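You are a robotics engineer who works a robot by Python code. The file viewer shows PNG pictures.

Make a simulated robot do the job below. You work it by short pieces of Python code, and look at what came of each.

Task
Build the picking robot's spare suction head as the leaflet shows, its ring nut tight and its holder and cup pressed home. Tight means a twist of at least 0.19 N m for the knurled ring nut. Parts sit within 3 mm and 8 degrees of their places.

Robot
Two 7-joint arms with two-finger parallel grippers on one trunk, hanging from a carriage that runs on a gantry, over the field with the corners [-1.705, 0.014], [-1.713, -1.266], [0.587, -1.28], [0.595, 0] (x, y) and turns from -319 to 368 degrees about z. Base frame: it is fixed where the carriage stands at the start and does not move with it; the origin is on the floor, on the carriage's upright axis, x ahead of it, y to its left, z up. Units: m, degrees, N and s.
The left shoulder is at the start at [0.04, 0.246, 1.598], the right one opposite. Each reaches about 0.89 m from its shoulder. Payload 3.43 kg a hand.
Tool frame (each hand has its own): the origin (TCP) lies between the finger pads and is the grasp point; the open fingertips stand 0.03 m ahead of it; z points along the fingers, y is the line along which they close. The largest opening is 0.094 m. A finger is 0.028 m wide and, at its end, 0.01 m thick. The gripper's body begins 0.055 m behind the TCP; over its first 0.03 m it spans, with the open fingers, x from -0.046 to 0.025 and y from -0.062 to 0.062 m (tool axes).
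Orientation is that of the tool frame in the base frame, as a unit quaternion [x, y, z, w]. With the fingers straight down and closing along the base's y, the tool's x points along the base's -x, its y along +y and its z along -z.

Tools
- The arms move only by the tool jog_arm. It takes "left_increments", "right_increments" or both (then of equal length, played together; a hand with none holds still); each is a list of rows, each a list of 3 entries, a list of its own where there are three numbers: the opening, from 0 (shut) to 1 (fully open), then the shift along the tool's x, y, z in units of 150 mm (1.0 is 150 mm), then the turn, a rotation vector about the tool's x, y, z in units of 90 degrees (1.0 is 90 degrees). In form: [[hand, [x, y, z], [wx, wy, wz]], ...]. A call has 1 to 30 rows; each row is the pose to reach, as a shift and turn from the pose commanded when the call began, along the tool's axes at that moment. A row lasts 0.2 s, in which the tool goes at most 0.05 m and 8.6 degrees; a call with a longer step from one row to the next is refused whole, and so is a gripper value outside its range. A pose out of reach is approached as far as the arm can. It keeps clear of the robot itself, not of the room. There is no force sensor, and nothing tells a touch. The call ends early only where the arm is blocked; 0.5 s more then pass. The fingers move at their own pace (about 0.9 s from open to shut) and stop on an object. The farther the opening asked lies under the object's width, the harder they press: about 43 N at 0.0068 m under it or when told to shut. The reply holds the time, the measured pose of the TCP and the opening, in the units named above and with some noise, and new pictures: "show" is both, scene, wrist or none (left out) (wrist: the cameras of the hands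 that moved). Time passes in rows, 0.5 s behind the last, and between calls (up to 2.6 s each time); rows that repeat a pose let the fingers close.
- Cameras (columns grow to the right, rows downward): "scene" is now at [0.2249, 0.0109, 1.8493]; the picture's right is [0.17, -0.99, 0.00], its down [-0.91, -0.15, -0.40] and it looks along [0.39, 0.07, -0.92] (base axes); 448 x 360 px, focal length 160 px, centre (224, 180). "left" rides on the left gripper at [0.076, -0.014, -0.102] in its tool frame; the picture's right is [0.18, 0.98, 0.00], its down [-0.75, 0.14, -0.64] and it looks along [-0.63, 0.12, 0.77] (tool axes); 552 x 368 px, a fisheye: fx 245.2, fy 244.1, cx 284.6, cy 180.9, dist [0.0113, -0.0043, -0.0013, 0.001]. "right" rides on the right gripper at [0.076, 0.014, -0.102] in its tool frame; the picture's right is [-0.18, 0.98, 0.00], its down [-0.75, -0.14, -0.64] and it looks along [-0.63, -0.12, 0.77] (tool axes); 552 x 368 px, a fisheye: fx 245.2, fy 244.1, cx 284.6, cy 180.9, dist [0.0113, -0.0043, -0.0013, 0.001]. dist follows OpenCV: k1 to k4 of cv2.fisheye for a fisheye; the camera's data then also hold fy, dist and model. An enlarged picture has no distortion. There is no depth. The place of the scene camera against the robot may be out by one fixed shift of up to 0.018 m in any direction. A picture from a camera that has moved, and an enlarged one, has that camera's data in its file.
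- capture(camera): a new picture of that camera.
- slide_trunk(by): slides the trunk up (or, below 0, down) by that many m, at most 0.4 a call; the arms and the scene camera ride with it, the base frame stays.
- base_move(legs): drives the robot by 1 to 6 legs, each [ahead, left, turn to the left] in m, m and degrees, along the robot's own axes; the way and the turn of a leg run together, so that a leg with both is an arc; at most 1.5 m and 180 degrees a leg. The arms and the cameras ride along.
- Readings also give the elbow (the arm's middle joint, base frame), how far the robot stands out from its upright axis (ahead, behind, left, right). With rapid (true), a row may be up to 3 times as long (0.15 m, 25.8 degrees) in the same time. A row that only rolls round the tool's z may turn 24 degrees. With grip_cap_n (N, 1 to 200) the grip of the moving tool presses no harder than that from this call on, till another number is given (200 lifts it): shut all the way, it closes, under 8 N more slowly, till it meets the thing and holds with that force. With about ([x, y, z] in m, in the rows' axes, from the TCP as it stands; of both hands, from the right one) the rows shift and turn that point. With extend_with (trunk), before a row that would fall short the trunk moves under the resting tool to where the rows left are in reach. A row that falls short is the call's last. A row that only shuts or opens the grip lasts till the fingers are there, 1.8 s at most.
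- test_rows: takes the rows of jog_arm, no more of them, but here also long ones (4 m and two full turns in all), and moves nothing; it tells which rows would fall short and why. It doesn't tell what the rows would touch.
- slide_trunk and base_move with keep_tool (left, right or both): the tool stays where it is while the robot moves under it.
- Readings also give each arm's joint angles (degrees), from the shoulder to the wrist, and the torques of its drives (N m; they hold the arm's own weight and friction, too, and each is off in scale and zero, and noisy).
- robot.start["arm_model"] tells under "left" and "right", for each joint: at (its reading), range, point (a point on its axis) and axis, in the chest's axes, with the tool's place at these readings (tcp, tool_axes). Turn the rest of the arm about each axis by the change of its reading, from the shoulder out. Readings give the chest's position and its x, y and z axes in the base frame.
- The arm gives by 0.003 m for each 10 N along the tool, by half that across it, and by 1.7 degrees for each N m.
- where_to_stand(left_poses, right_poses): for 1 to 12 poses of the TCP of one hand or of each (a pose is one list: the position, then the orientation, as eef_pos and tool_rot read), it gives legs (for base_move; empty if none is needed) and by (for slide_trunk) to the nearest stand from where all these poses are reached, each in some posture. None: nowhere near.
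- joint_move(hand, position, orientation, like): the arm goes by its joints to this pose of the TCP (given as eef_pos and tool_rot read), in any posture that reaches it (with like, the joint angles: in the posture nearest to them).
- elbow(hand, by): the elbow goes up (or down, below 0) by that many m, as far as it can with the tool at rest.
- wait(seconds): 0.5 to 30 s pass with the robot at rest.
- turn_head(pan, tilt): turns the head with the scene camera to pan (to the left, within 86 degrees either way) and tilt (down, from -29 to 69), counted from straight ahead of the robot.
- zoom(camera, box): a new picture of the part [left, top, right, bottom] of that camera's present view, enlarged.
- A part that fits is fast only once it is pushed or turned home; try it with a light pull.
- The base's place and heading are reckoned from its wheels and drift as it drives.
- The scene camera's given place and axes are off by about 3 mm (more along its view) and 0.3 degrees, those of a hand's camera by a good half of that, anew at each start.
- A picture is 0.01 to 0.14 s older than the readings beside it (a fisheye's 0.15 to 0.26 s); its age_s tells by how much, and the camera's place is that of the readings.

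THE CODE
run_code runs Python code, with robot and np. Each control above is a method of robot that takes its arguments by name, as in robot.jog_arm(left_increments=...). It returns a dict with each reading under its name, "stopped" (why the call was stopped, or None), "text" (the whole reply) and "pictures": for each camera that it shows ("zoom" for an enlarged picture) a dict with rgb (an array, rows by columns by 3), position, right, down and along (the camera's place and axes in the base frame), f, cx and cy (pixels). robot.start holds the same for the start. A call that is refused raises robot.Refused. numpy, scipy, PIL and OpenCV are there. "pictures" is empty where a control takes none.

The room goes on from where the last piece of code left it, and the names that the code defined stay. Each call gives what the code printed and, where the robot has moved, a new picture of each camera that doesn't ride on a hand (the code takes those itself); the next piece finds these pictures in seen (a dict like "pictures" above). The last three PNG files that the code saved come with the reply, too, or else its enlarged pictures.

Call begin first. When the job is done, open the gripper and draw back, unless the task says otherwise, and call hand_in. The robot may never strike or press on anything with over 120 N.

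Request:
begin()

```text
The code runs in /workdir/runs/start0.
time: 0.0
left_eef_pos: [0.5632, 0.328, 1.152]
left_tool_rot: [-0.001, 1.0, -0.001, 0.001]
left_grip_width: 0.0942
left_joint angles: [24.5, 3.8, 7.8, 76.2, 1.0, -100.9, -9.7]
left_joint torques: [18.46, 0.39, 1.06, 9.78, 0.27, -0.31, 0.41]
left_elbow: [0.2095, 0.2734, 1.3042]
right_eef_pos: [0.5328, -0.2399, 1.0893]
right_tool_rot: [0.0, 1.0, 0.0, 0.0]
right_grip_width: 0.0941
right_joint angles: [17.3, -0.3, -0.2, 76.9, -3.1, -94.1, 3.3]
right_joint torques: [21.31, -0.74, -0.16, 9.73, 0.03, -0.05, 0.02]
right_elbow: [0.17, -0.2437, 1.2821]
trunk travel left (down, up): [-0.752, 0.029]
robot x, y, heading: [0.0046, -0.0028, -0.1]
stands out: [0.61, 0.094, 0.39, 0.304]
chest position: [0.0002, 0.0001, 1.597]
chest axes: [[1.0, 0.0, 0.0], [0.0, 1.0, 0.0], [0.0, 0.0, 1.0]]
head pan, tilt: [9.5, 66.6]
at 0 s; pictures: scene
```

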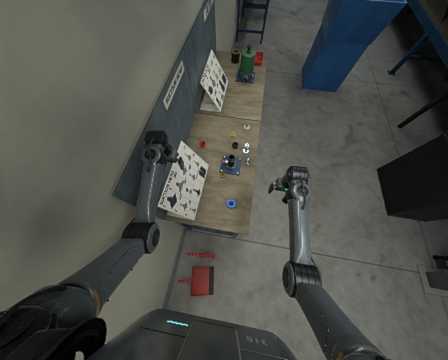

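```python
import json
from PIL import Image
print({k:v for k,v in robot.start.items() if k not in ('pictures','text')})
def save(p,name,scale=1):
    im=Image.fromarray(np.asarray(p['rgb']).astype(np.uint8))
    if scale!=1: im=im.resize((int(im.width*scale),int(im.height*scale)),Image.LANCZOS)
    im.save(name)
r=robot.zoom(camera='scene',box=[150,130,270,230]); z1=r['pictures']['zoom']; save(z1,'a.png'); print(r['text']); print({k:v for k,v in z1.items() if k!='rgb'}, z1['rgb'].shape)
r=robot.zoom(camera='scene',box=[190,30,290,120]); z2=r['pictures']['zoom']; save(z2,'b.png')
r=robot.zoom(camera='scene',box=[195,115,265,185]); z3=r['pictures']['zoom']; save(z3,'c.png')
```

```text
{'stopped': None, 'time': 0.0, 'left_eef_pos': [0.5632, 0.328, 1.152], 'left_tool_rot': [-0.001, 1.0, -0.001, 0.001], 'left_grip_width': 0.0942, 'left_joint angles': [24.5, 3.8, 7.8, 76.2, 1.0, -100.9, -9.7], 'left_joint torques': [18.46, 0.39, 1.06, 9.78, 0.27, -0.31, 0.41], 'left_elbow': [0.2095, 0.2734, 1.3042], 'right_eef_pos': [0.5328, -0.2399, 1.0893], 'right_tool_rot': [0.0, 1.0, 0.0, 0.0], 'right_grip_width': 0.0941, 'right_joint angles': [17.3, -0.3, -0.2, 76.9, -3.1, -94.1, 3.3], 'right_joint torques': [21.31, -0.74, -0.16, 9.73, 0.03, -0.05, 0.02], 'right_elbow': [0.17, -0.2437, 1.2821], 'trunk travel left (down, up)': [-0.752, 0.029], 'robot x, y, heading': [0.0046, -0.0028, -0.1], 'stands out': [0.61, 0.094, 0.39, 0.304], 'chest position': [0.0002, 0.0001, 1.597], 'chest axes': [[1.0, 0.0, 0.0], [0.0, 1.0, 0.0], [0.0, 0.0, 1.0]], 'head pan, tilt': [9.5, 66.6], 'arm_model': {'left': {'at': [24.46, 3.78, 7.77, 76.16, 1.04, -100.9, -9.66], 'range': [[-66.0, 170.0], [-23.0, 147.0], [-147.0, 147.0], [2.0, 144.0], [-84.0, 84.0], [-115.0, 115.0], [-172.0, 172.0]], 'point': [[0.04, 0.1732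, 0.0], [0.04, 0.2462, 0.0], [0.082, 0.2529, -0.0923], [0.2081, 0.2727, -0.2946], [0.4887, 0.3153, -0.2719], [0.5644, 0.3282, -0.2571], [0.5644, 0.3282, -0.3121]], 'axis': [[0.0, -1.0, 0.0], [0.9102, 0.0, 0.4141], [-0.4132, -0.0659, 0.9083], [0.1501, -0.9887, -0.0035], [-0.1863, -0.0317, 0.982], [0.1678, -0.9858, 0.0], [0.0001, 0.0, 1.0]], 'slides': [False, False, False, False, False, False, False], 'tcp': [0.5644, 0.3282, -0.4471], 'tool_axes': [[-1.0, 0.0, 0.0001], [0.0, 1.0, 0.0], [-0.0001, 0.0, -1.0]]}, 'right': {'at': [17.26, -0.3, -0.15, 76.86, -3.06, -94.12, 3.29], 'range': [[-66.0, 170.0], [-23.0, 147.0], [-147.0, 147.0], [2.0, 144.0], [-84.0, 84.0], [-115.0, 115.0], [-172.0, 172.0]], 'point': [[0.04, -0.1732, 0.0], [0.04, -0.2462, 0.0], [0.0701, -0.2456, -0.097], [0.1704, -0.2443, -0.3142], [0.4549, -0.2431, -0.3251], [0.5327, -0.2386, -0.3195], [0.5327, -0.2386, -0.3745]], 'axis': [[0.0, -1.0, 0.0], [-0.955, 0.0, -0.2966], [0.2966, 0.0053, -0.955], [0.0041, -1.0, -0.0042], [0.0717, 0.0045, -0.9974], [0.0573, -0.9984, -0.0004], [0.0, 0.0004, -1.0]], 'slides': [False, False, False, False, False, False, False], 'tcp': [0.5327, -0.2386, -0.5095], 'tool_axes': [[-1.0, 0.0, 0.0], [0.0, 1.0, 0.0004], [0.0, 0.0004, -1.0]]}}}
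3.60 times; it has an f, cx and cy of its own
{'position': array([0.2249, 0.0109, 1.8493]), 'right': array([ 0.1655, -0.9862,  0.    ]), 'down': array([-0.9052, -0.1519, -0.397 ]), 'along': array([ 0.3915,  0.0657, -0.9178]), 'f': 575.5, 'cx': 274.4, 'cy': 180.0, 'age_s': 0.031} (360, 448, 3)
at 0 s; pictures: a.png, b.png, c.png
```

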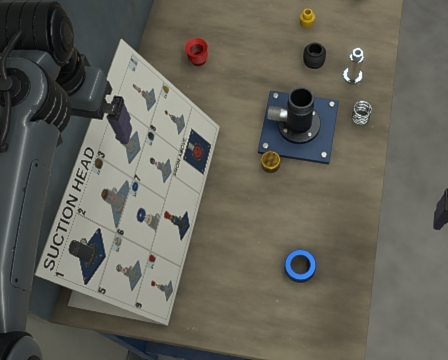

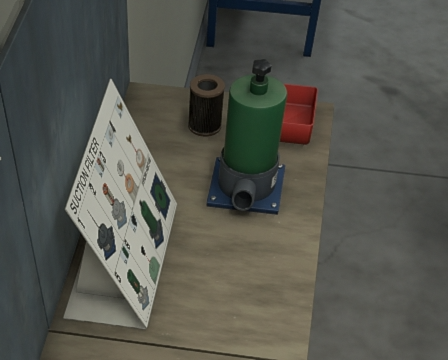

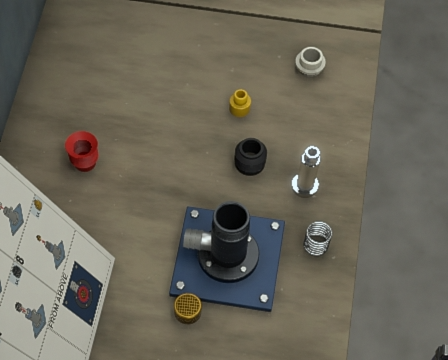

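```python
r=robot.zoom(camera='scene',box=[155,140,215,222]); z=r['pictures']['zoom']; save(z,'a.png',2); print(r['text'])
r=robot.capture(camera='left'); save(r['pictures']['left'],'b.png',2); print({k:v for k,v in r['pictures']['left'].items() if k!='rgb'})
r=robot.capture(camera='right'); save(r['pictures']['right'],'c.png',2)
```

```text
4.39 times; it has an f, cx and cy of its own
{'position': array([0.4886, 0.314 , 1.2533]), 'right': array([-1.841e-01,  9.829e-01,  9.000e-04]), 'down': array([0.7534, 0.1405, 0.6422]), 'along': array([ 0.6312,  0.119 , -0.7665]), 'f': 245.2, 'cx': 284.6, 'cy': 180.9, 'fy': 244.1, 'dist': array([ 0.0113, -0.0043, -0.0013,  0.001 ]), 'model': 'fisheye', 'age_s': 0.181}
at 0 s; pictures: a.png, b.png, c.png
```

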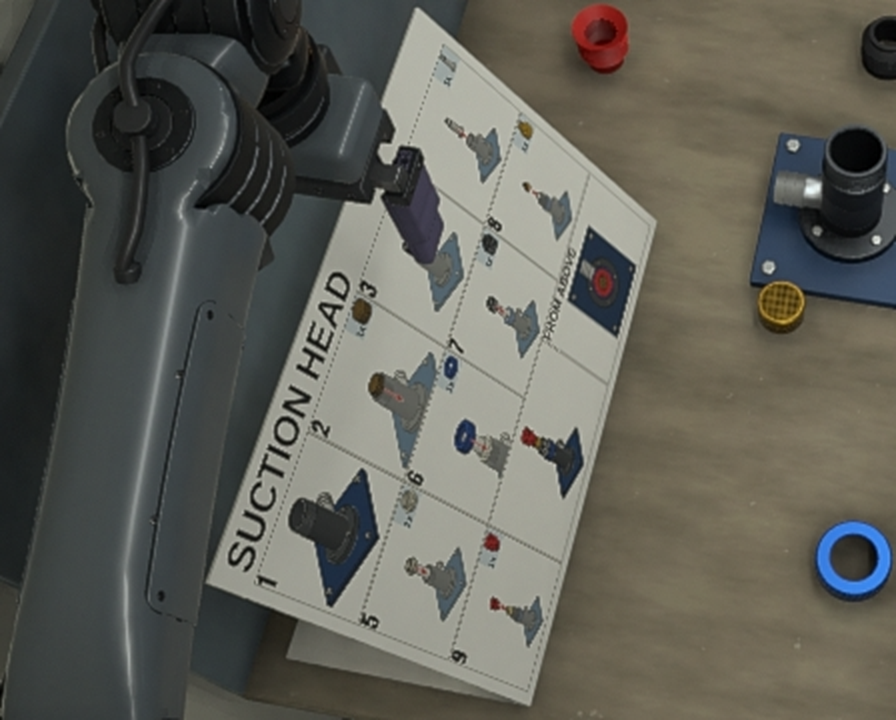

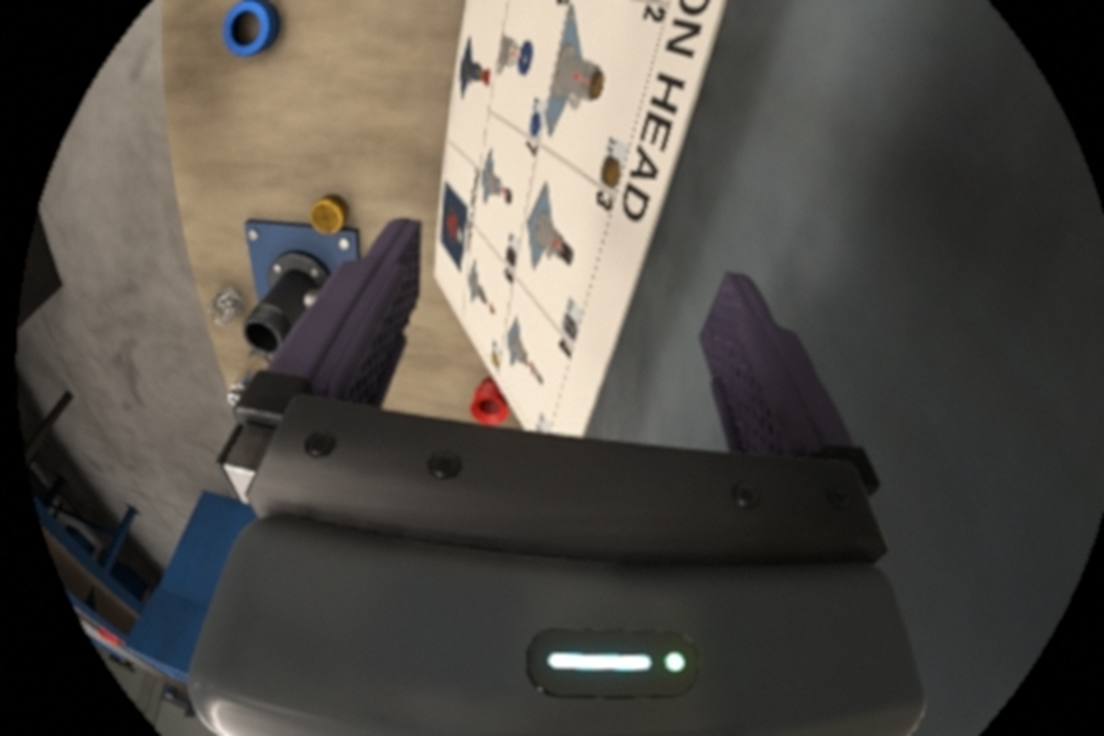

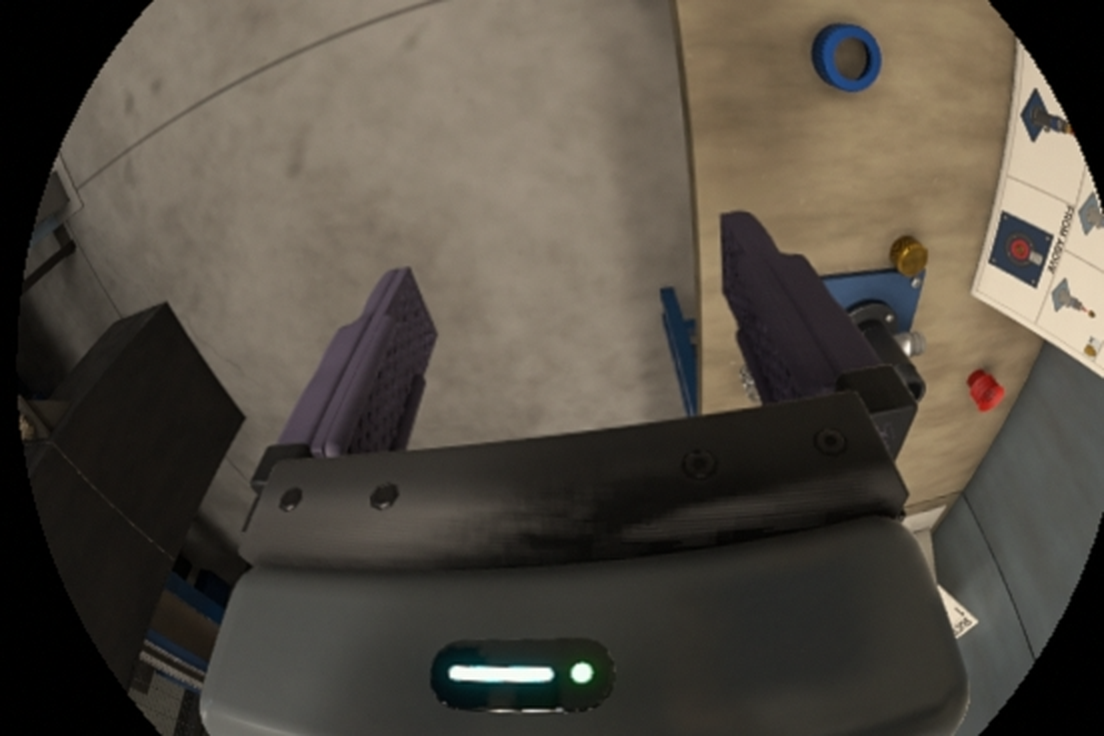

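```python
import cv2
from scipy.spatial.transform import Rotation as Rot
from scipy.optimize import least_squares
np.set_printoptions(precision=4,suppress=True,linewidth=160)
def ray(p,u,v):
    if p.get('model')=='fisheye':
        K=np.array([[p['f'],0,p['cx']],[0,p['fy'],p['cy']],[0,0,1.]])
        xd=(u-p['cx'])/p['f']; yd=(v-p['cy'])/p['fy']; td=np.hypot(xd,yd); k=p['dist']; t=td
        for _ in range(20):
            t=td/(1+k[0]*t**2+k[1]*t**4+k[2]*t**6+k[3]*t**8)
        s=np.sin(t)/max(td,1e-9); d=np.array([xd*s,yd*s,np.cos(t)])
    else:
        d=np.array([(u-p['cx'])/p['f'],(v-p['cy'])/p.get('fy',p['f']),1.])
    w=d[0]*np.array(p['right'])+d[1]*np.array(p['down'])+d[2]*np.array(p['along'])
    return np.array(p['position'],float),w/np.linalg.norm(w)
def proj(p,X):
    X=np.asarray(X,float); d=X-np.array(p['position'])
    x=d@np.array(p['right']); y=d@np.array(p['down']); z=d@np.array(p['along'])
    if p.get('model')=='fisheye':
        rr=np.hypot(x,y); t=np.arctan2(rr,z); k=p['dist']; td=t*(1+k[0]*t**2+k[1]*t**4+k[2]*t**6+k[3]*t**8)
        s=td/np.maximum(rr,1e-12)
        return np.stack([p['cx']+p['f']*x*s,p['cy']+p['fy']*y*s],-1)
    return np.stack([p['cx']+p['f']*x/z,p['cy']+p.get('fy',p['f'])*y/z],-1)
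def tri(*obs):
    A=np.zeros((3,3));b=np.zeros(3);R=[]
    for p,u,v in obs:
        o,d=ray(p,u,v); M=np.eye(3)-np.outer(d,d); A+=M;b+=M@o;R.append((o,M))
    X=np.linalg.solve(A,b)
    return X,[round(float(np.linalg.norm(M@(X-o))),4) for o,M in R]
def onz(p,u,v,z):
    o,d=ray(p,u,v); return o+d*(z-o[2])/d[2]
L0=robot.capture(camera='left')['pictures']['left']; R0=robot.capture(camera='right')['pictures']['right']
print('ring',tri((z1,300,264),(L0,125,13),(R0,423,28)))
print('filter',tri((z1,270,160),(L0,164,107),(R0,455,127)))
print('cup',tri((z1,196,48),(L0,245,201),(R0,493,197)))
print('leaflet corner br',tri((z1,219,126),(L0,217,135),(R0,486,147)))
for n,(u,v) in dict(bl=(168,324),br=(219,126)).items(): print(n,onz(z1,u,v,0.85))
```

```text
ring (array([0.5072, 0.0054, 0.7921]), [0.0082, 0.002, 0.0069])
filter (array([0.7106, 0.0978, 0.7944]), [0.0073, 0.0033, 0.0061])
cup (array([0.9413, 0.2999, 0.8128]), [0.0069, 0.0059, 0.0014])
leaflet corner br (array([0.7736, 0.2175, 0.7886]), [0.0064, 0.0053, 0.0014])
bl [0.3569 0.2172 0.85  ]
br [0.7475 0.2094 0.85  ]
at 0 s; pictures: none, as the robot has not moved
```

```python
S0=robot.start['pictures']['scene']
for n,(u,v) in dict(cab1=(378,170),cab2=(390,215),pillar=(303,87),pillar2=(340,92)).items(): print(n,onz(S0,u,v,0))
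for n,(u,v) in dict(b1=(249,233),b2=(262,120),b3=(263,55),b4=(193,112)).items(): print(n,onz(S0,u,v,0.78))
r=robot.turn_head(pan=-45,tilt=35); save(r['pictures']['scene'],'a.png',2)
r=robot.turn_head(pan=20,tilt=25); save(r['pictures']['scene'],'b.png',2)
```

```text
cab1 [ 1.483  -1.8004  0.    ]
cab2 [ 0.8971 -1.8139  0.    ]
pillar [ 2.9165 -0.8861  0.    ]
pillar2 [ 2.8951 -1.4862  0.    ]
b1 [ 0.3445 -0.1306  0.78  ]
b2 [ 1.2965 -0.1444  0.78  ]
b3 [ 2.2308 -0.0878  0.78  ]
b4 [1.2876 0.4699 0.78  ]
at 3 s; pictures: scene, a.png, b.png
```

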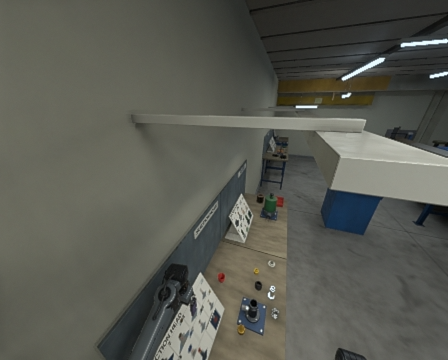

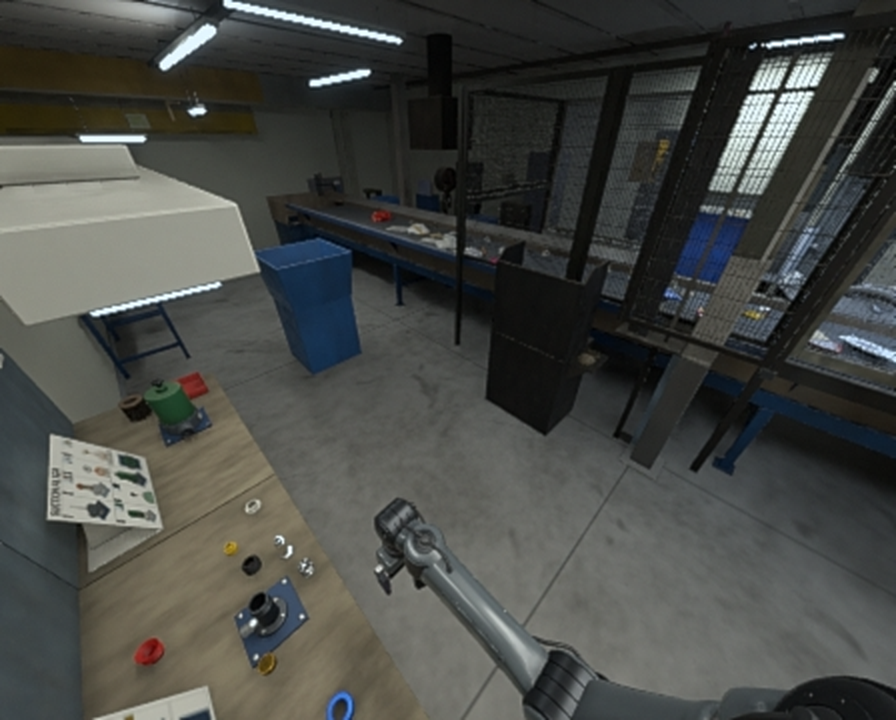

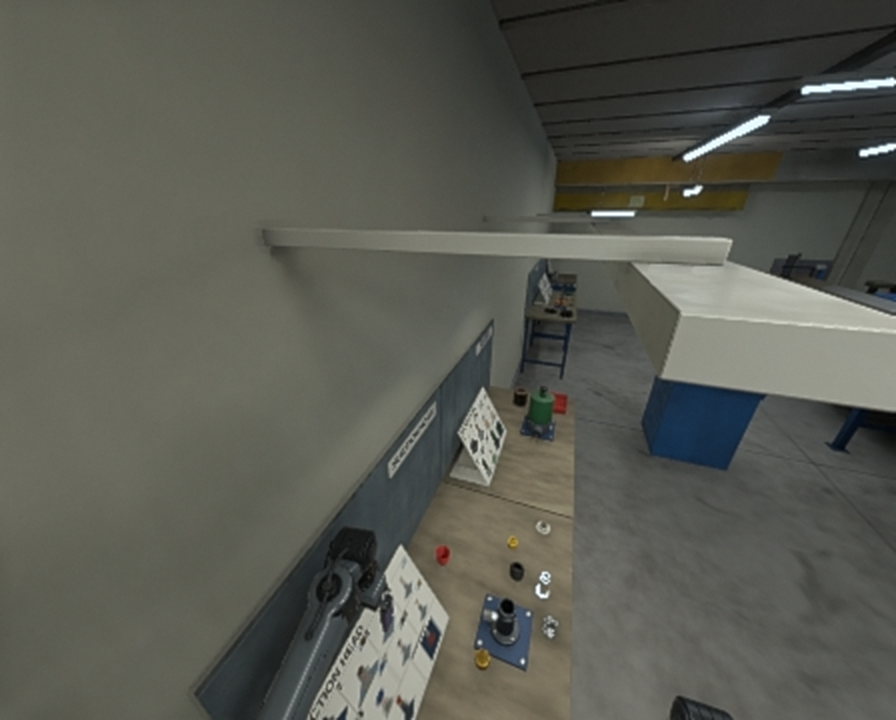

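```python
Pa=r['pictures']['scene']
r=robot.base_move(legs=[[0,-0.6,0]]); print(r['text'])
r=robot.turn_head(pan=40,tilt=25); Pb=r['pictures']['scene']; save(Pb,'a.png',2)
```

```text
time: 6.8
left_eef_pos: [0.5644, -0.2752, 1.1505]
left_tool_rot: [0.001, 1.0, 0.0, 0.0]
left_grip_width: 0.0942
left_joint angles: [24.5, 3.8, 7.8, 76.2, 1.0, -100.9, -9.6]
left_joint torques: [19.04, -0.66, 1.14, 9.77, 0.2, -0.36, 0.34]
left_elbow: [0.2077, -0.3292, 1.3042]
right_eef_pos: [0.5307, -0.8421, 1.0894]
right_tool_rot: [0.002, 1.0, 0.001, -0.001]
right_grip_width: 0.0941
right_joint angles: [17.3, -0.3, -0.1, 76.9, -3.1, -94.1, 3.3]
right_joint torques: [21.13, -0.3, -0.37, 9.72, 0.11, -0.04, 0.04]
right_elbow: [0.1691, -0.8457, 1.2838]
trunk travel left (down, up): [-0.752, 0.029]
robot x, y, heading: [-0.0031, -0.6034, -0.2]
stands out: [0.61, 0.094, 0.391, 0.304]
chest position: [-0.0008, -0.6023, 1.5984]
chest axes: [[1.0, -0.003, 0.0], [0.003, 1.0, 0.0002], [0.0, -0.0002, 1.0]]
head pan, tilt: [20.0, 25.1]
at 8 s; pictures: scene, a.png
```

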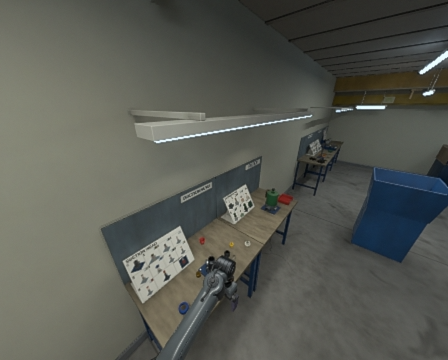

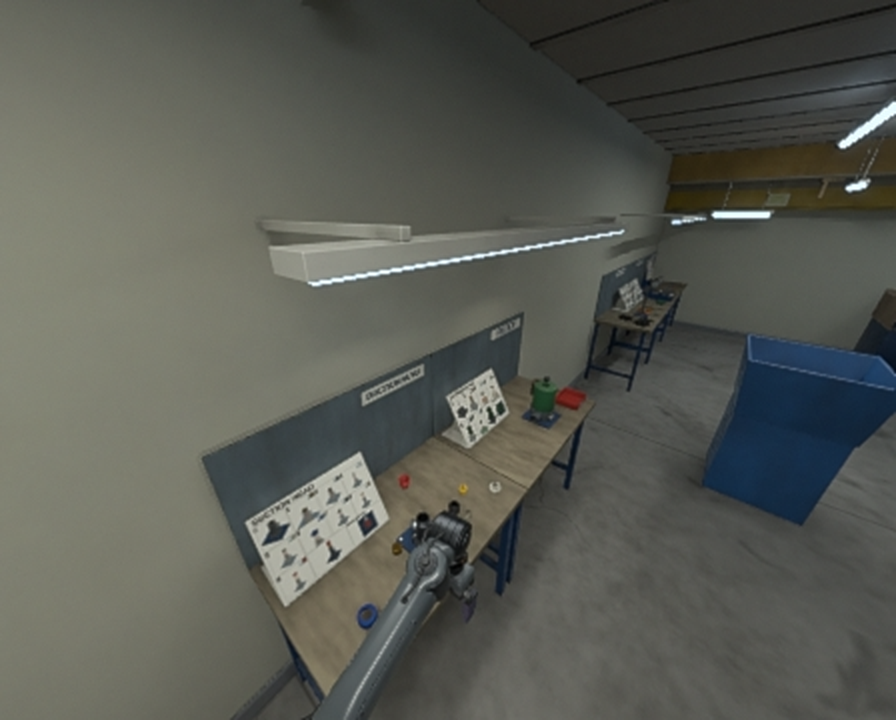

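```python
print('lamp top-left near',tri((Pa,340,158),(Pb,135.5,123.5)))
print('lamp bot-left near',tri((Pa,331.5,189),(Pb,137.5,136.5)))
print('bracket end',tri((Pa,365,120),(Pb,204.5,113.5)))
print('bracket wall',tri((Pa,132,115),(Pb,130.5,110.5)))
print('leaflet TR',tri((Pa,200.5,273),(Pb,180,226.5)))
print('leaflet BR',tri((Pa,224,311),(Pb,194,260)))
print('panel top left',tri((Pa,97,346),(Pb,101,229)))
```

```text
lamp top-left near (array([ 0.4552, -0.022 ,  1.8661]), [0.0009, 0.0009])
lamp bot-left near (array([ 0.4525, -0.0226,  1.8301]), [0.0003, 0.0003])
bracket end (array([ 0.6555, -0.1037,  1.8897]), [0.0002, 0.0002])
bracket wall (array([0.6478, 0.4663, 1.889 ]), [0.0, 0.0])
leaflet TR (array([0.7841, 0.3703, 1.0425]), [0.0006, 0.0006])
leaflet BR (array([0.7721, 0.2215, 0.7873]), [0.0021, 0.0021])
panel top left (array([0.3397, 0.4642, 1.2717]), [0.0008, 0.0008])
at 8 s; pictures: none, as the robot has not moved
```

```python
r=robot.base_move(legs=[[0.57,0,0],[0,0,90]]); print(r['text'])
r=robot.turn_head(pan=0,tilt=52); Pc=r['pictures']['scene']; save(Pc,'a.png',2)
```

```text
time: 15.2
left_eef_pos: [0.2487, -0.0347, 1.1516]
left_tool_rot: [-0.7, 0.714, 0.001, 0.0]
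left_grip_width: 0.0942
left_joint angles: [24.5, 3.8, 7.8, 76.2, 1.0, -100.9, -9.7]
left_joint torques: [18.99, 0.96, 0.59, 9.5, 0.3, -0.3, 0.46]
left_elbow: [0.2968, -0.3929, 1.3069]
right_eef_pos: [0.8153, -0.0778, 1.0891]
right_tool_rot: [-0.7, 0.714, -0.001, -0.001]
right_grip_width: 0.0941
right_joint angles: [17.3, -0.3, -0.2, 76.8, -3.1, -94.1, 3.3]
right_joint torques: [20.59, -1.1, 0.05, 10.02, 0.0, 0.0, 0.0]
right_elbow: [0.8153, -0.4411, 1.2865]
trunk travel left (down, up): [-0.751, 0.03]
robot x, y, heading: [0.5652, -0.6053, 88.8]
stands out: [0.61, 0.094, 0.39, 0.304]
chest position: [0.5671, -0.606, 1.5985]
chest axes: [[0.0183, 0.9998, 0.0], [-0.9998, 0.0183, -0.0001], [-0.0001, 0.0, 1.0]]
head pan, tilt: [39.9, 25.1]
at 17 s; pictures: scene, a.png
```

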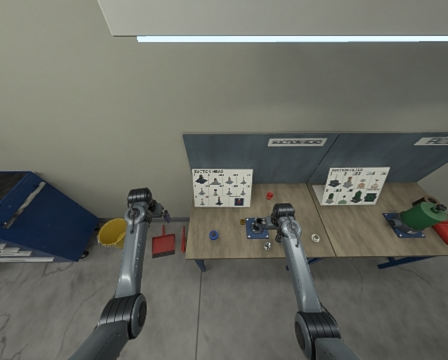

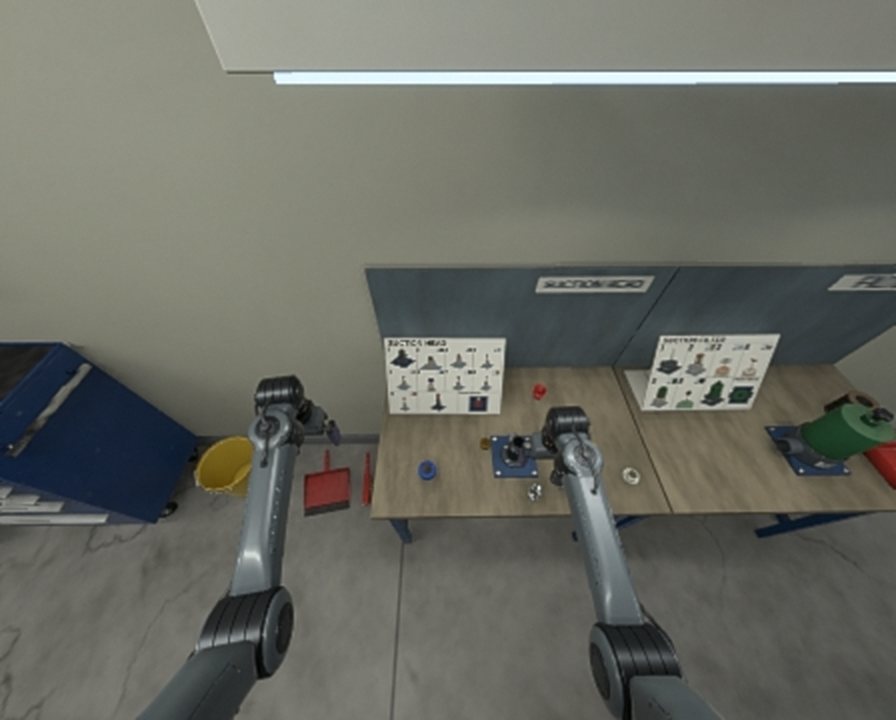

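```python
from scipy.spatial.transform import Slerp
last=r
def rd(r,h): return np.array(r[h+'_eef_pos'],float),Rot.from_quat(r[h+'_tool_rot'])
def meas(n=4):
    # average of several readings
    global last
    out={}
    rs=[robot.wait(seconds=0.5) for _ in range(n)]
    last=rs[-1]
    for h in ('left','right'):
        out[h]=(np.mean([rd(x,h)[0] for x in rs],0),Rot.from_quat([x[h+'_tool_rot'] for x in rs]).mean())
    return out
CMD=meas(6); G={'left':1.0,'right':1.0}
def Rdown(yaw=0,tilt=0,roll=0):
    # yaw=0: tool x along -Y (camera on the robot's side), closing along X. tilt>0: fingers point away from the camera side
    R0=Rot.from_matrix(np.array([[0,-1,0],[-1,0,0],[0,0,-1.]]).T)
    return Rot.from_euler('z',yaw,degrees=True)*R0*Rot.from_euler('y',-tilt,degrees=True)*Rot.from_euler('x',roll,degrees=True)
def mkrows(h,poses,g):
    p0,R0=CMD[h]; rows=[]
    for i,(p,R) in enumerate(poses):
        gi=g[i] if hasattr(g,'__len__') else g
        rows.append([float(gi),(R0.inv().apply(p-p0)/0.15).tolist(),((R0.inv()*R).as_rotvec(degrees=True)/90).tolist()])
    return rows
def interp(p0,R0,p,R,step=0.03,astep=7,smooth=True):
    d=np.linalg.norm(p-p0); rv=(R0.inv()*R).as_rotvec(); a=np.degrees(np.linalg.norm(rv))
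    n=max(1,int(np.ceil(max(d/step,a/astep)-1e-6)))
    return [(p0+(p-p0)*t,R0*Rot.from_rotvec(rv*t)) for t in np.linspace(0,1,n+1)[1:]]
def play(h,poses,g=None,quiet=False,**kw):
    global last
    if g is None: g=G[h]
    i=0
    while i<len(poses):
        # chunk: at most 30 rows and under 170 deg of turn
        j=i+1
        while j<len(poses) and j-i<30 and (CMD[h][1].inv()*poses[j][1]).magnitude()<np.radians(160): j+=1
        gi=g[i:j] if hasattr(g,'__len__') else g
        r=robot.jog_arm(**{h+'_increments':mkrows(h,poses[i:j],gi)},**kw); last=r
        G[h]=gi[-1] if hasattr(gi,'__len__') else gi
        if r['stopped']:
            print('STOPPED',r['stopped']); CMD[h]=rd(r,h); return r
        CMD[h]=poses[j-1]; i=j
    if not quiet: rep(h)
    return r
def rep(h):
    p,R=rd(last,h)
    print(h,'t',last['time'],'pos',p,'err mm',np.round((p-CMD[h][0])*1000,1),'rot err',np.round((R*CMD[h][1].inv()).as_rotvec(degrees=True),1),'w',last[h+'_grip_width'],'q',last[h+'_joint angles'])
def move(h,p=None,R=None,g=None,step=0.03,astep=7,**kw):
    p=CMD[h][0] if p is None else np.array(p,float); R=CMD[h][1] if R is None else R
    return play(h,interp(*CMD[h],p,R,step,astep),g,**kw)
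def test(h,p,R):
    p=np.array(p,float)
    r=robot.test_rows(**{h+'_increments':mkrows(h,interp(*CMD[h],p,R,0.1,20),G[h])}); return r['text']
def cap(c): return robot.capture(camera=c)['pictures'][c]
def zoom(c,box): return robot.zoom(camera=c,box=[float(b) for b in box])['pictures']['zoom']
print(CMD['left'][0],CMD['left'][1].as_matrix(),Rdown().as_matrix())
print(test('left',[0.55,0.08,1.08],Rdown(0,50)))
```

```text
[ 0.2484 -0.0348  1.1516] [[-0.0184 -0.9998 -0.0014]
 [-0.9998  0.0184  0.0014]
 [-0.0014  0.0014 -1.    ]] [[ 0. -1.  0.]
 [-1.  0. -0.]
 [ 0.  0. -1.]]
every row is in reach
at 20 s; pictures: scene
```

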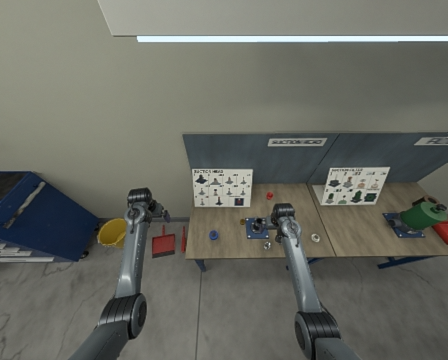

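```python
move('left',[0.55,0.08,1.08],Rdown(0,45),step=0.04)
P=cap('left'); save(P,'a.png',2)
```

```text
left t 22.0 pos [0.5477 0.0797 1.0802] err mm [-2.3 -0.3  0.2] rot err [-0.1  0.1 -0.2] w 0.0942 q [32.6, -13.0, -26.1, 39.7, 21.0, -32.6, 12.9]
at 22 s; pictures: scene, a.png
```

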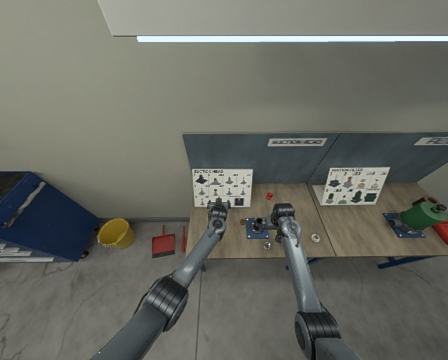

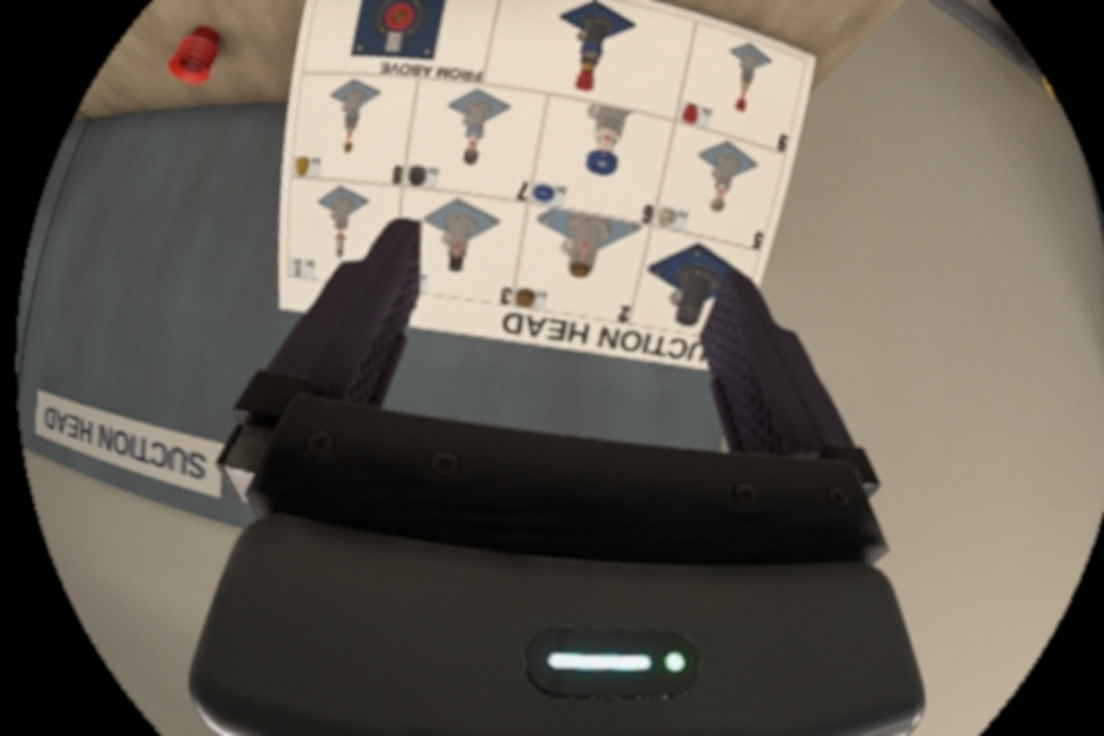

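```python
move('left',[0.55,0.10,1.12],Rdown(0,45),step=0.04)
P=cap('left')
# leaflet plane
BR=np.array([0.772,0.2215,0.787]); TR=np.array([0.784,0.370,1.0425]); 
def zat(c,P,X,half):
    u,v=proj(P,X); return zoom(c,[u-half*1.5,v-half,u+half*1.5,v+half])
save(P,'a.png',2)
def up(z): return np.asarray(z['rgb'])[::-1,::-1]
def cell(i,j):
    s=(3.5-j)*0.1+0.01; t=[0.74,0.47,0.18][i]
    return BR+(TR-BR)*t+np.array([-1,0.0,0])*s
ims=[up(zat('left',P,cell(0,j),31)) for j in range(4)]
Image.fromarray(np.vstack([np.hstack(ims[:2]),np.hstack(ims[2:])])).save('b.png')
ims=[up(zat('left',P,cell(1,j),31)) for j in range(4)]
Image.fromarray(np.vstack([np.hstack(ims[:2]),np.hstack(ims[2:])])).save('c.png')
```

```text
left t 22.8 pos [0.5472 0.0975 1.1203] err mm [-2.8 -2.5  0.3] rot err [-0.1  0.1 -0.2] w 0.0942 q [34.1, -12.6, -25.3, 44.5, 21.2, -38.3, 10.7]
at 23 s; pictures: scene, a.png, b.png, c.png
```

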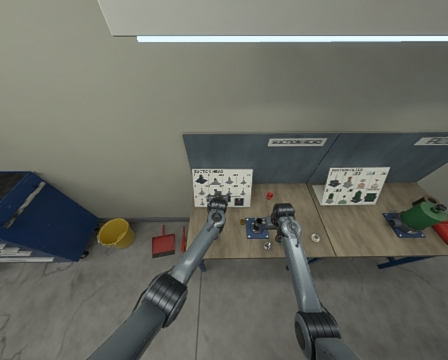

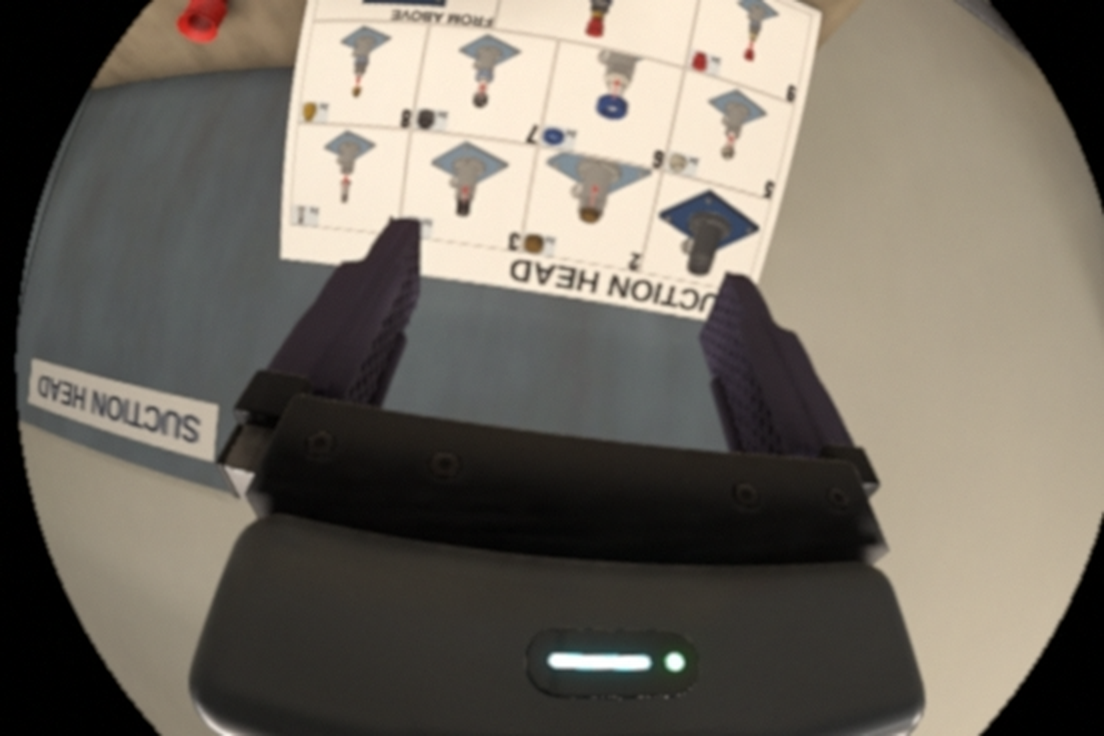

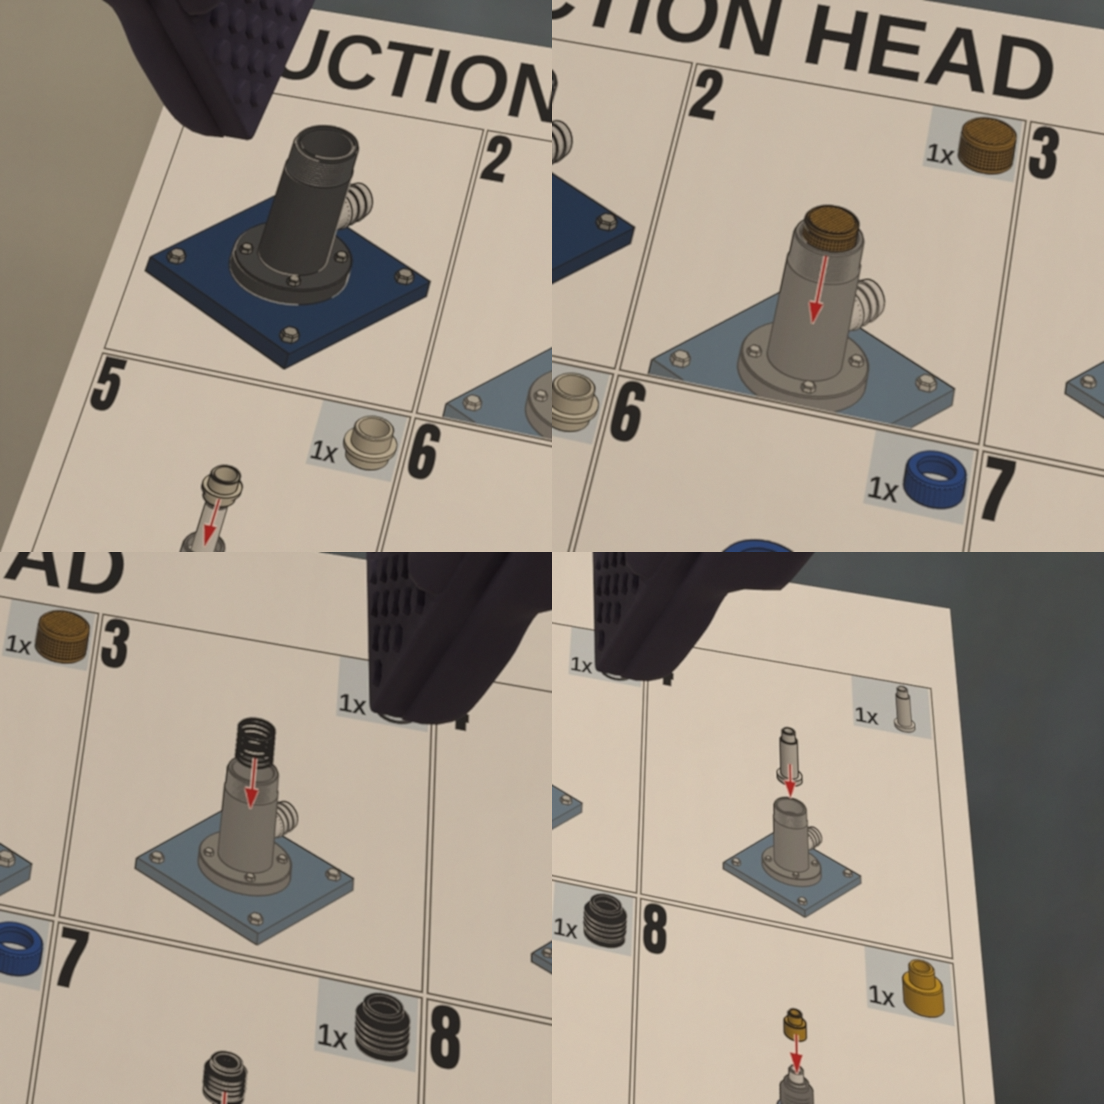

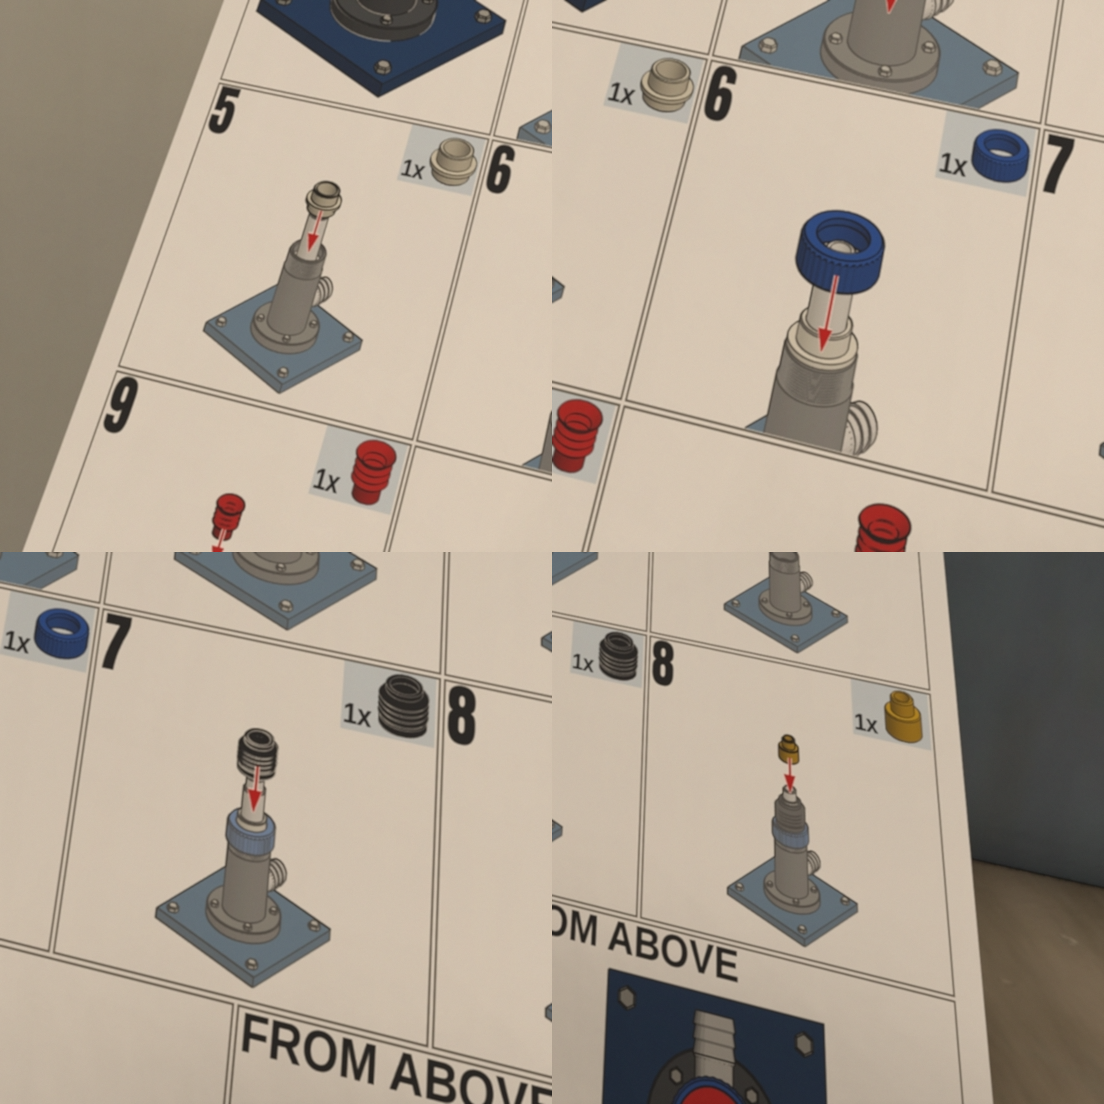

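```python
move('left',[0.55,0.13,0.98],Rdown(0,45),step=0.04)
P=cap('left'); save(P,'a.png',2)
pts=[cell(2,0),(cell(2,1)+cell(2,2))/2-[0.02,0,0],cell(2,3)-[0.03,0,0],cell(1,1)]
ims=[up(zat('left',P,X,45)) for X in pts]
Image.fromarray(np.vstack([np.hstack(ims[:2]),np.hstack(ims[2:])])).save('b.png')
z=zat('left',P,pts[1],31); Image.fromarray(up(z)).resize((1104,1104)).save('c.png'); print(z['rgb'].shape)
```

```text
left t 23.7 pos [0.5482 0.1081 1.0731] err mm [ -1.8 -21.9  93.1] rot err [-0.1  0.  -0.1] w 0.0942 q [48.8, -16.6, -32.0, 10.0, 13.5, -22.1, 29.4]
Traceback (most recent call last):
  File "code11", line 5, in <module>
    ims=[up(zat('left',P,X,45)) for X in pts]
            ~~~^^^^^^^^^^^^^^^
  File "code10", line 7, in zat
    u,v=proj(P,X); return zoom(c,[u-half*1.5,v-half,u+half*1.5,v+half])
                          ~~~~^^^^^^^^^^^^^^^^^^^^^^^^^^^^^^^^^^^^^^^^^
  File "code8", line 55, in zoom
    def zoom(c,box): return robot.zoom(camera=c,box=[float(b) for b in box])['pictures']['zoom']
                            ~~~~~~~~~~^^^^^^^^^^^^^^^^^^^^^^^^^^^^^^^^^^^^^^
Refused: -6.635369915175858 is not a number from 0 to 368
at 24 s; pictures: scene, a.png
```

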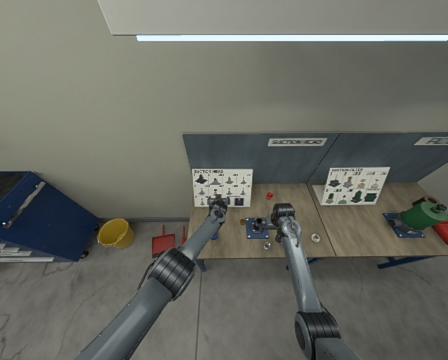

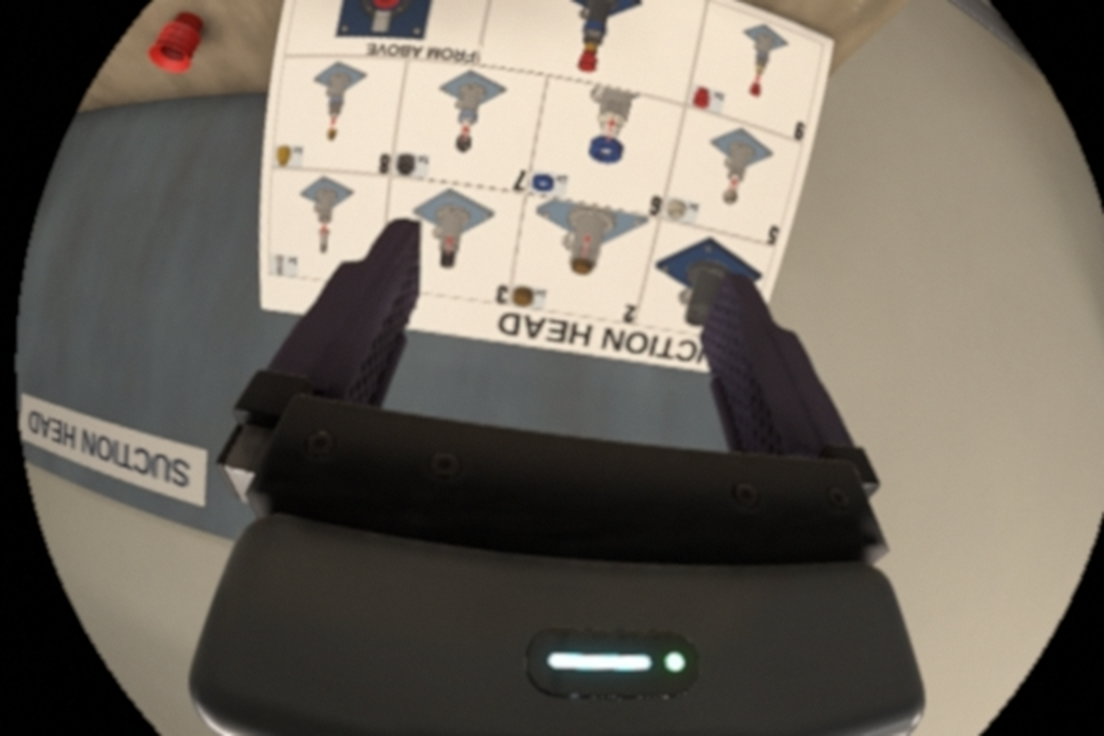

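```python
print(last['text'][:600]); print([k for k in last.keys()])
r=robot.slide_trunk(by=-0.25,keep_tool='both'); print(r['text'])
CMD=meas(4)
def zat(c,P,X,half):
    u,v=proj(P,X); W,H=(552,368) if c!='scene' else (448,360)
    return zoom(c,[max(0,u-half),max(0,v-half),min(W,u+half),min(H,v+half)])
```

```text
time: 23.7
left_eef_pos: [0.5482, 0.1081, 1.0731]
left_tool_rot: [-0.653, 0.654, 0.27, 0.27]
left_grip_width: 0.0942
left_joint angles: [48.8, -16.6, -32.0, 10.0, 13.5, -22.1, 29.4]
left_joint torques: [22.2, -8.79, 1.55, 8.69, 1.11, 0.27, 0.36]
left_elbow: [0.4364, -0.3045, 1.4047]
left hand out of reach, approached as far as the arm can: row 2 (row 2: the arm is stretched; short by 0.023 m and 0.0 degrees)
right_eef_pos: [0.8154, -0.078, 1.0886]
right_tool_rot: [-0.701, 0.713, -0.001, -0.001]
right_grip_width: 0.0941
right_joint angles: [17.2, -0.3, -0.2, 77.0, -3.1, -94.2, 3.3]
right_joint 
['stopped', 'text', 'time', 'left_eef_pos', 'left_tool_rot', 'left_grip_width', 'left_joint angles', 'left_joint torques', 'left_elbow', 'left hand out of reach, approached as far as the arm can', 'right_eef_pos', 'right_tool_rot', 'right_grip_width', 'right_joint angles', 'right_joint torques', 'right_elbow', "left joints allow a turn about the tool's z of", 'trunk travel left (down, up)', 'robot x, y, heading', 'stands out', 'chest position', 'chest axes', 'head pan, tilt', 'pictures']
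time: 24.8
left_eef_pos: [0.5481, 0.1077, 1.0731]
left_tool_rot: [-0.652, 0.655, 0.269, 0.269]
left_grip_width: 0.0942
left_joint angles: [52.5, -18.9, -27.9, 2.2, 14.0, -18.1, 27.2]
left_joint torques: [22.7, -7.65, 0.4, 8.5, 1.03, 0.28, 0.45]
left_elbow: [0.4506, -0.2929, 1.4226]
left hand out of reach, approached as far as the arm can: row 1
right_eef_pos: [0.8153, -0.0781, 1.0884]
right_tool_rot: [-0.701, 0.713, -0.001, -0.001]
right_grip_width: 0.0941
right_joint angles: [17.2, -0.3, -0.1, 77.4, -3.1, -94.7, 3.3]
right_joint torques: [21.56, -0.98, -0.19, 9.38, 0.04, 0.05, 0.04]
right_elbow: [0.8133, -0.4388, 1.2817]
trunk travel left (down, up): [-0.746, 0.035]
robot x, y, heading: [0.5651, -0.6053, 88.9]
stands out: [0.746, 0.094, 0.319, 0.304]
chest position: [0.5672, -0.606, 1.5947]
chest axes: [[0.0181, 0.9998, 0.0], [-0.9998, 0.0181, 0.0], [0.0, 0.0, 1.0]]
head pan, tilt: [0.0, 52.1]
at 27 s; pictures: scene
```

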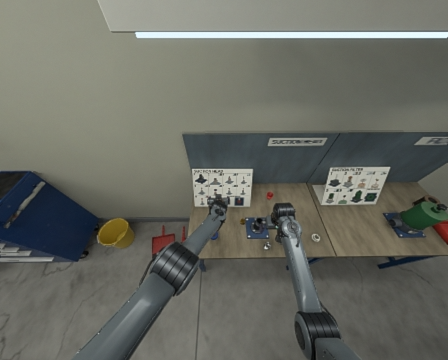

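```python
def play(h,poses,g=None,quiet=False,**kw):
    global last
    if g is None: g=G[h]
    i=0
    while i<len(poses):
        j=i+1
        while j<len(poses) and j-i<30 and (CMD[h][1].inv()*poses[j][1]).magnitude()<np.radians(160): j+=1
        gi=g[i:j] if hasattr(g,'__len__') else g
        r=robot.jog_arm(**{h+'_increments':mkrows(h,poses[i:j],gi)},**kw); last=r
        G[h]=gi[-1] if hasattr(gi,'__len__') else gi
        odd=[k for k in r if 'reach' in k or 'short' in k or 'block' in k]
        if r['stopped'] or odd:
            print('STOPPED',r['stopped'],[(k,r[k]) for k in odd]); CMD[h]=rd(r,h); rep(h); raise RuntimeError('move stopped')
        CMD[h]=poses[j-1]; i=j
    if not quiet: rep(h)
    return r
move('left',[0.52,0.0,1.12],Rdown(0,45),step=0.04)
r=robot.slide_trunk(by=-0.22,keep_tool='both'); print(r['text'])
CMD=meas(4)
```

```text
STOPPED None [('left hand out of reach, approached as far as the arm can', 'row 1 (row 1: joint 4 at its end (1 is at the shoulder); short by 0.028 m and 0.0 degrees)')]
left t 27.3 pos [0.5479 0.1075 1.0728] err mm [0. 0. 0.] rot err [0. 0. 0.] w 0.0942 q [53.0, -19.2, -27.1, 1.1, 14.2, -17.3, 26.7]
Traceback (most recent call last):
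  File "code13", line 18, in <module>
    move('left',[0.52,0.0,1.12],Rdown(0,45),step=0.04)
    ~~~~^^^^^^^^^^^^^^^^^^^^^^^^^^^^^^^^^^^^^^^^^^^^^^
  File "code8", line 50, in move
    return play(h,interp(*CMD[h],p,R,step,astep),g,**kw)
  File "code13", line 14, in play
    print('STOPPED',r['stopped'],[(k,r[k]) for k in odd]); CMD[h]=rd(r,h); rep(h); raise RuntimeError('move stopped')
                                                                                   ^^^^^^^^^^^^^^^^^^^^^^^^^^^^^^^^^^
RuntimeError: move stopped
at 27 s; pictures: scene
```

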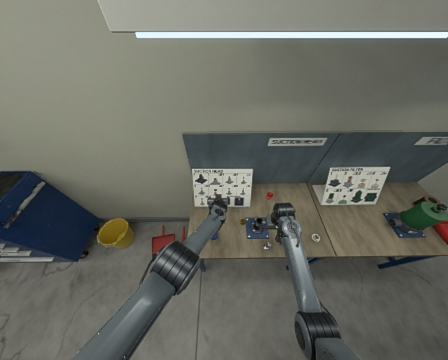

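```python
def jm(h,p,R,like=None):
    global last
    kw={} if like is None else dict(like=list(like))
    r=robot.joint_move(hand=h,position=[float(x) for x in p],orientation=R.as_quat().tolist(),**kw); last=r
    CMD[h]=(np.array(p,float),R); print('stopped',r['stopped']); rep(h); return r
jm('left',[0.55,0.07,1.13],Rdown(0,45),like=[34.1,-12.6,-25.3,50,21.2,-38.3,10.7])
r=robot.slide_trunk(by=-0.22,keep_tool='both'); print(r['text'])
CMD=meas(4)
```

```text
stopped None
left t 29.6 pos [0.5496 0.0706 1.1297] err mm [-0.4  0.6 -0.3] rot err [-0.   0.1 -0. ] w 0.0942 q [28.6, -8.4, -31.9, 57.3, 23.4, -45.4, 13.0]
time: 30.9
left_eef_pos: [0.5492, 0.0702, 1.13]
left_tool_rot: [-0.653, 0.653, 0.272, 0.27]
left_grip_width: 0.0942
left_joint angles: [28.6, -7.0, -33.3, 63.6, 24.9, -51.1, 11.9]
left_joint torques: [19.3, -9.46, 2.1, 10.12, 0.54, 0.52, 0.43]
left_elbow: [0.3837, -0.3829, 1.2816]
right_eef_pos: [0.8152, -0.0781, 1.0884]
right_tool_rot: [-0.701, 0.713, -0.001, -0.001]
right_grip_width: 0.0941
right_joint angles: [17.5, -0.5, 0.0, 82.2, -2.9, -99.7, 3.0]
right_joint torques: [21.61, -0.73, -0.28, 9.41, 0.02, 0.05, 0.04]
right_elbow: [0.8173, -0.4404, 1.2503]
right hand out of reach, approached as far as the arm can: row 1
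trunk travel left (down, up): [-0.715, 0.066]
robot x, y, heading: [0.5651, -0.6053, 88.9]
stands out: [0.707, 0.094, 0.31, 0.304]
chest position: [0.5671, -0.6052, 1.5621]
chest axes: [[0.0181, 0.9998, 0.0], [-0.9998, 0.0181, 0.0], [0.0, 0.0, 1.0]]
head pan, tilt: [0.0, 52.1]
at 33 s; pictures: scene
```

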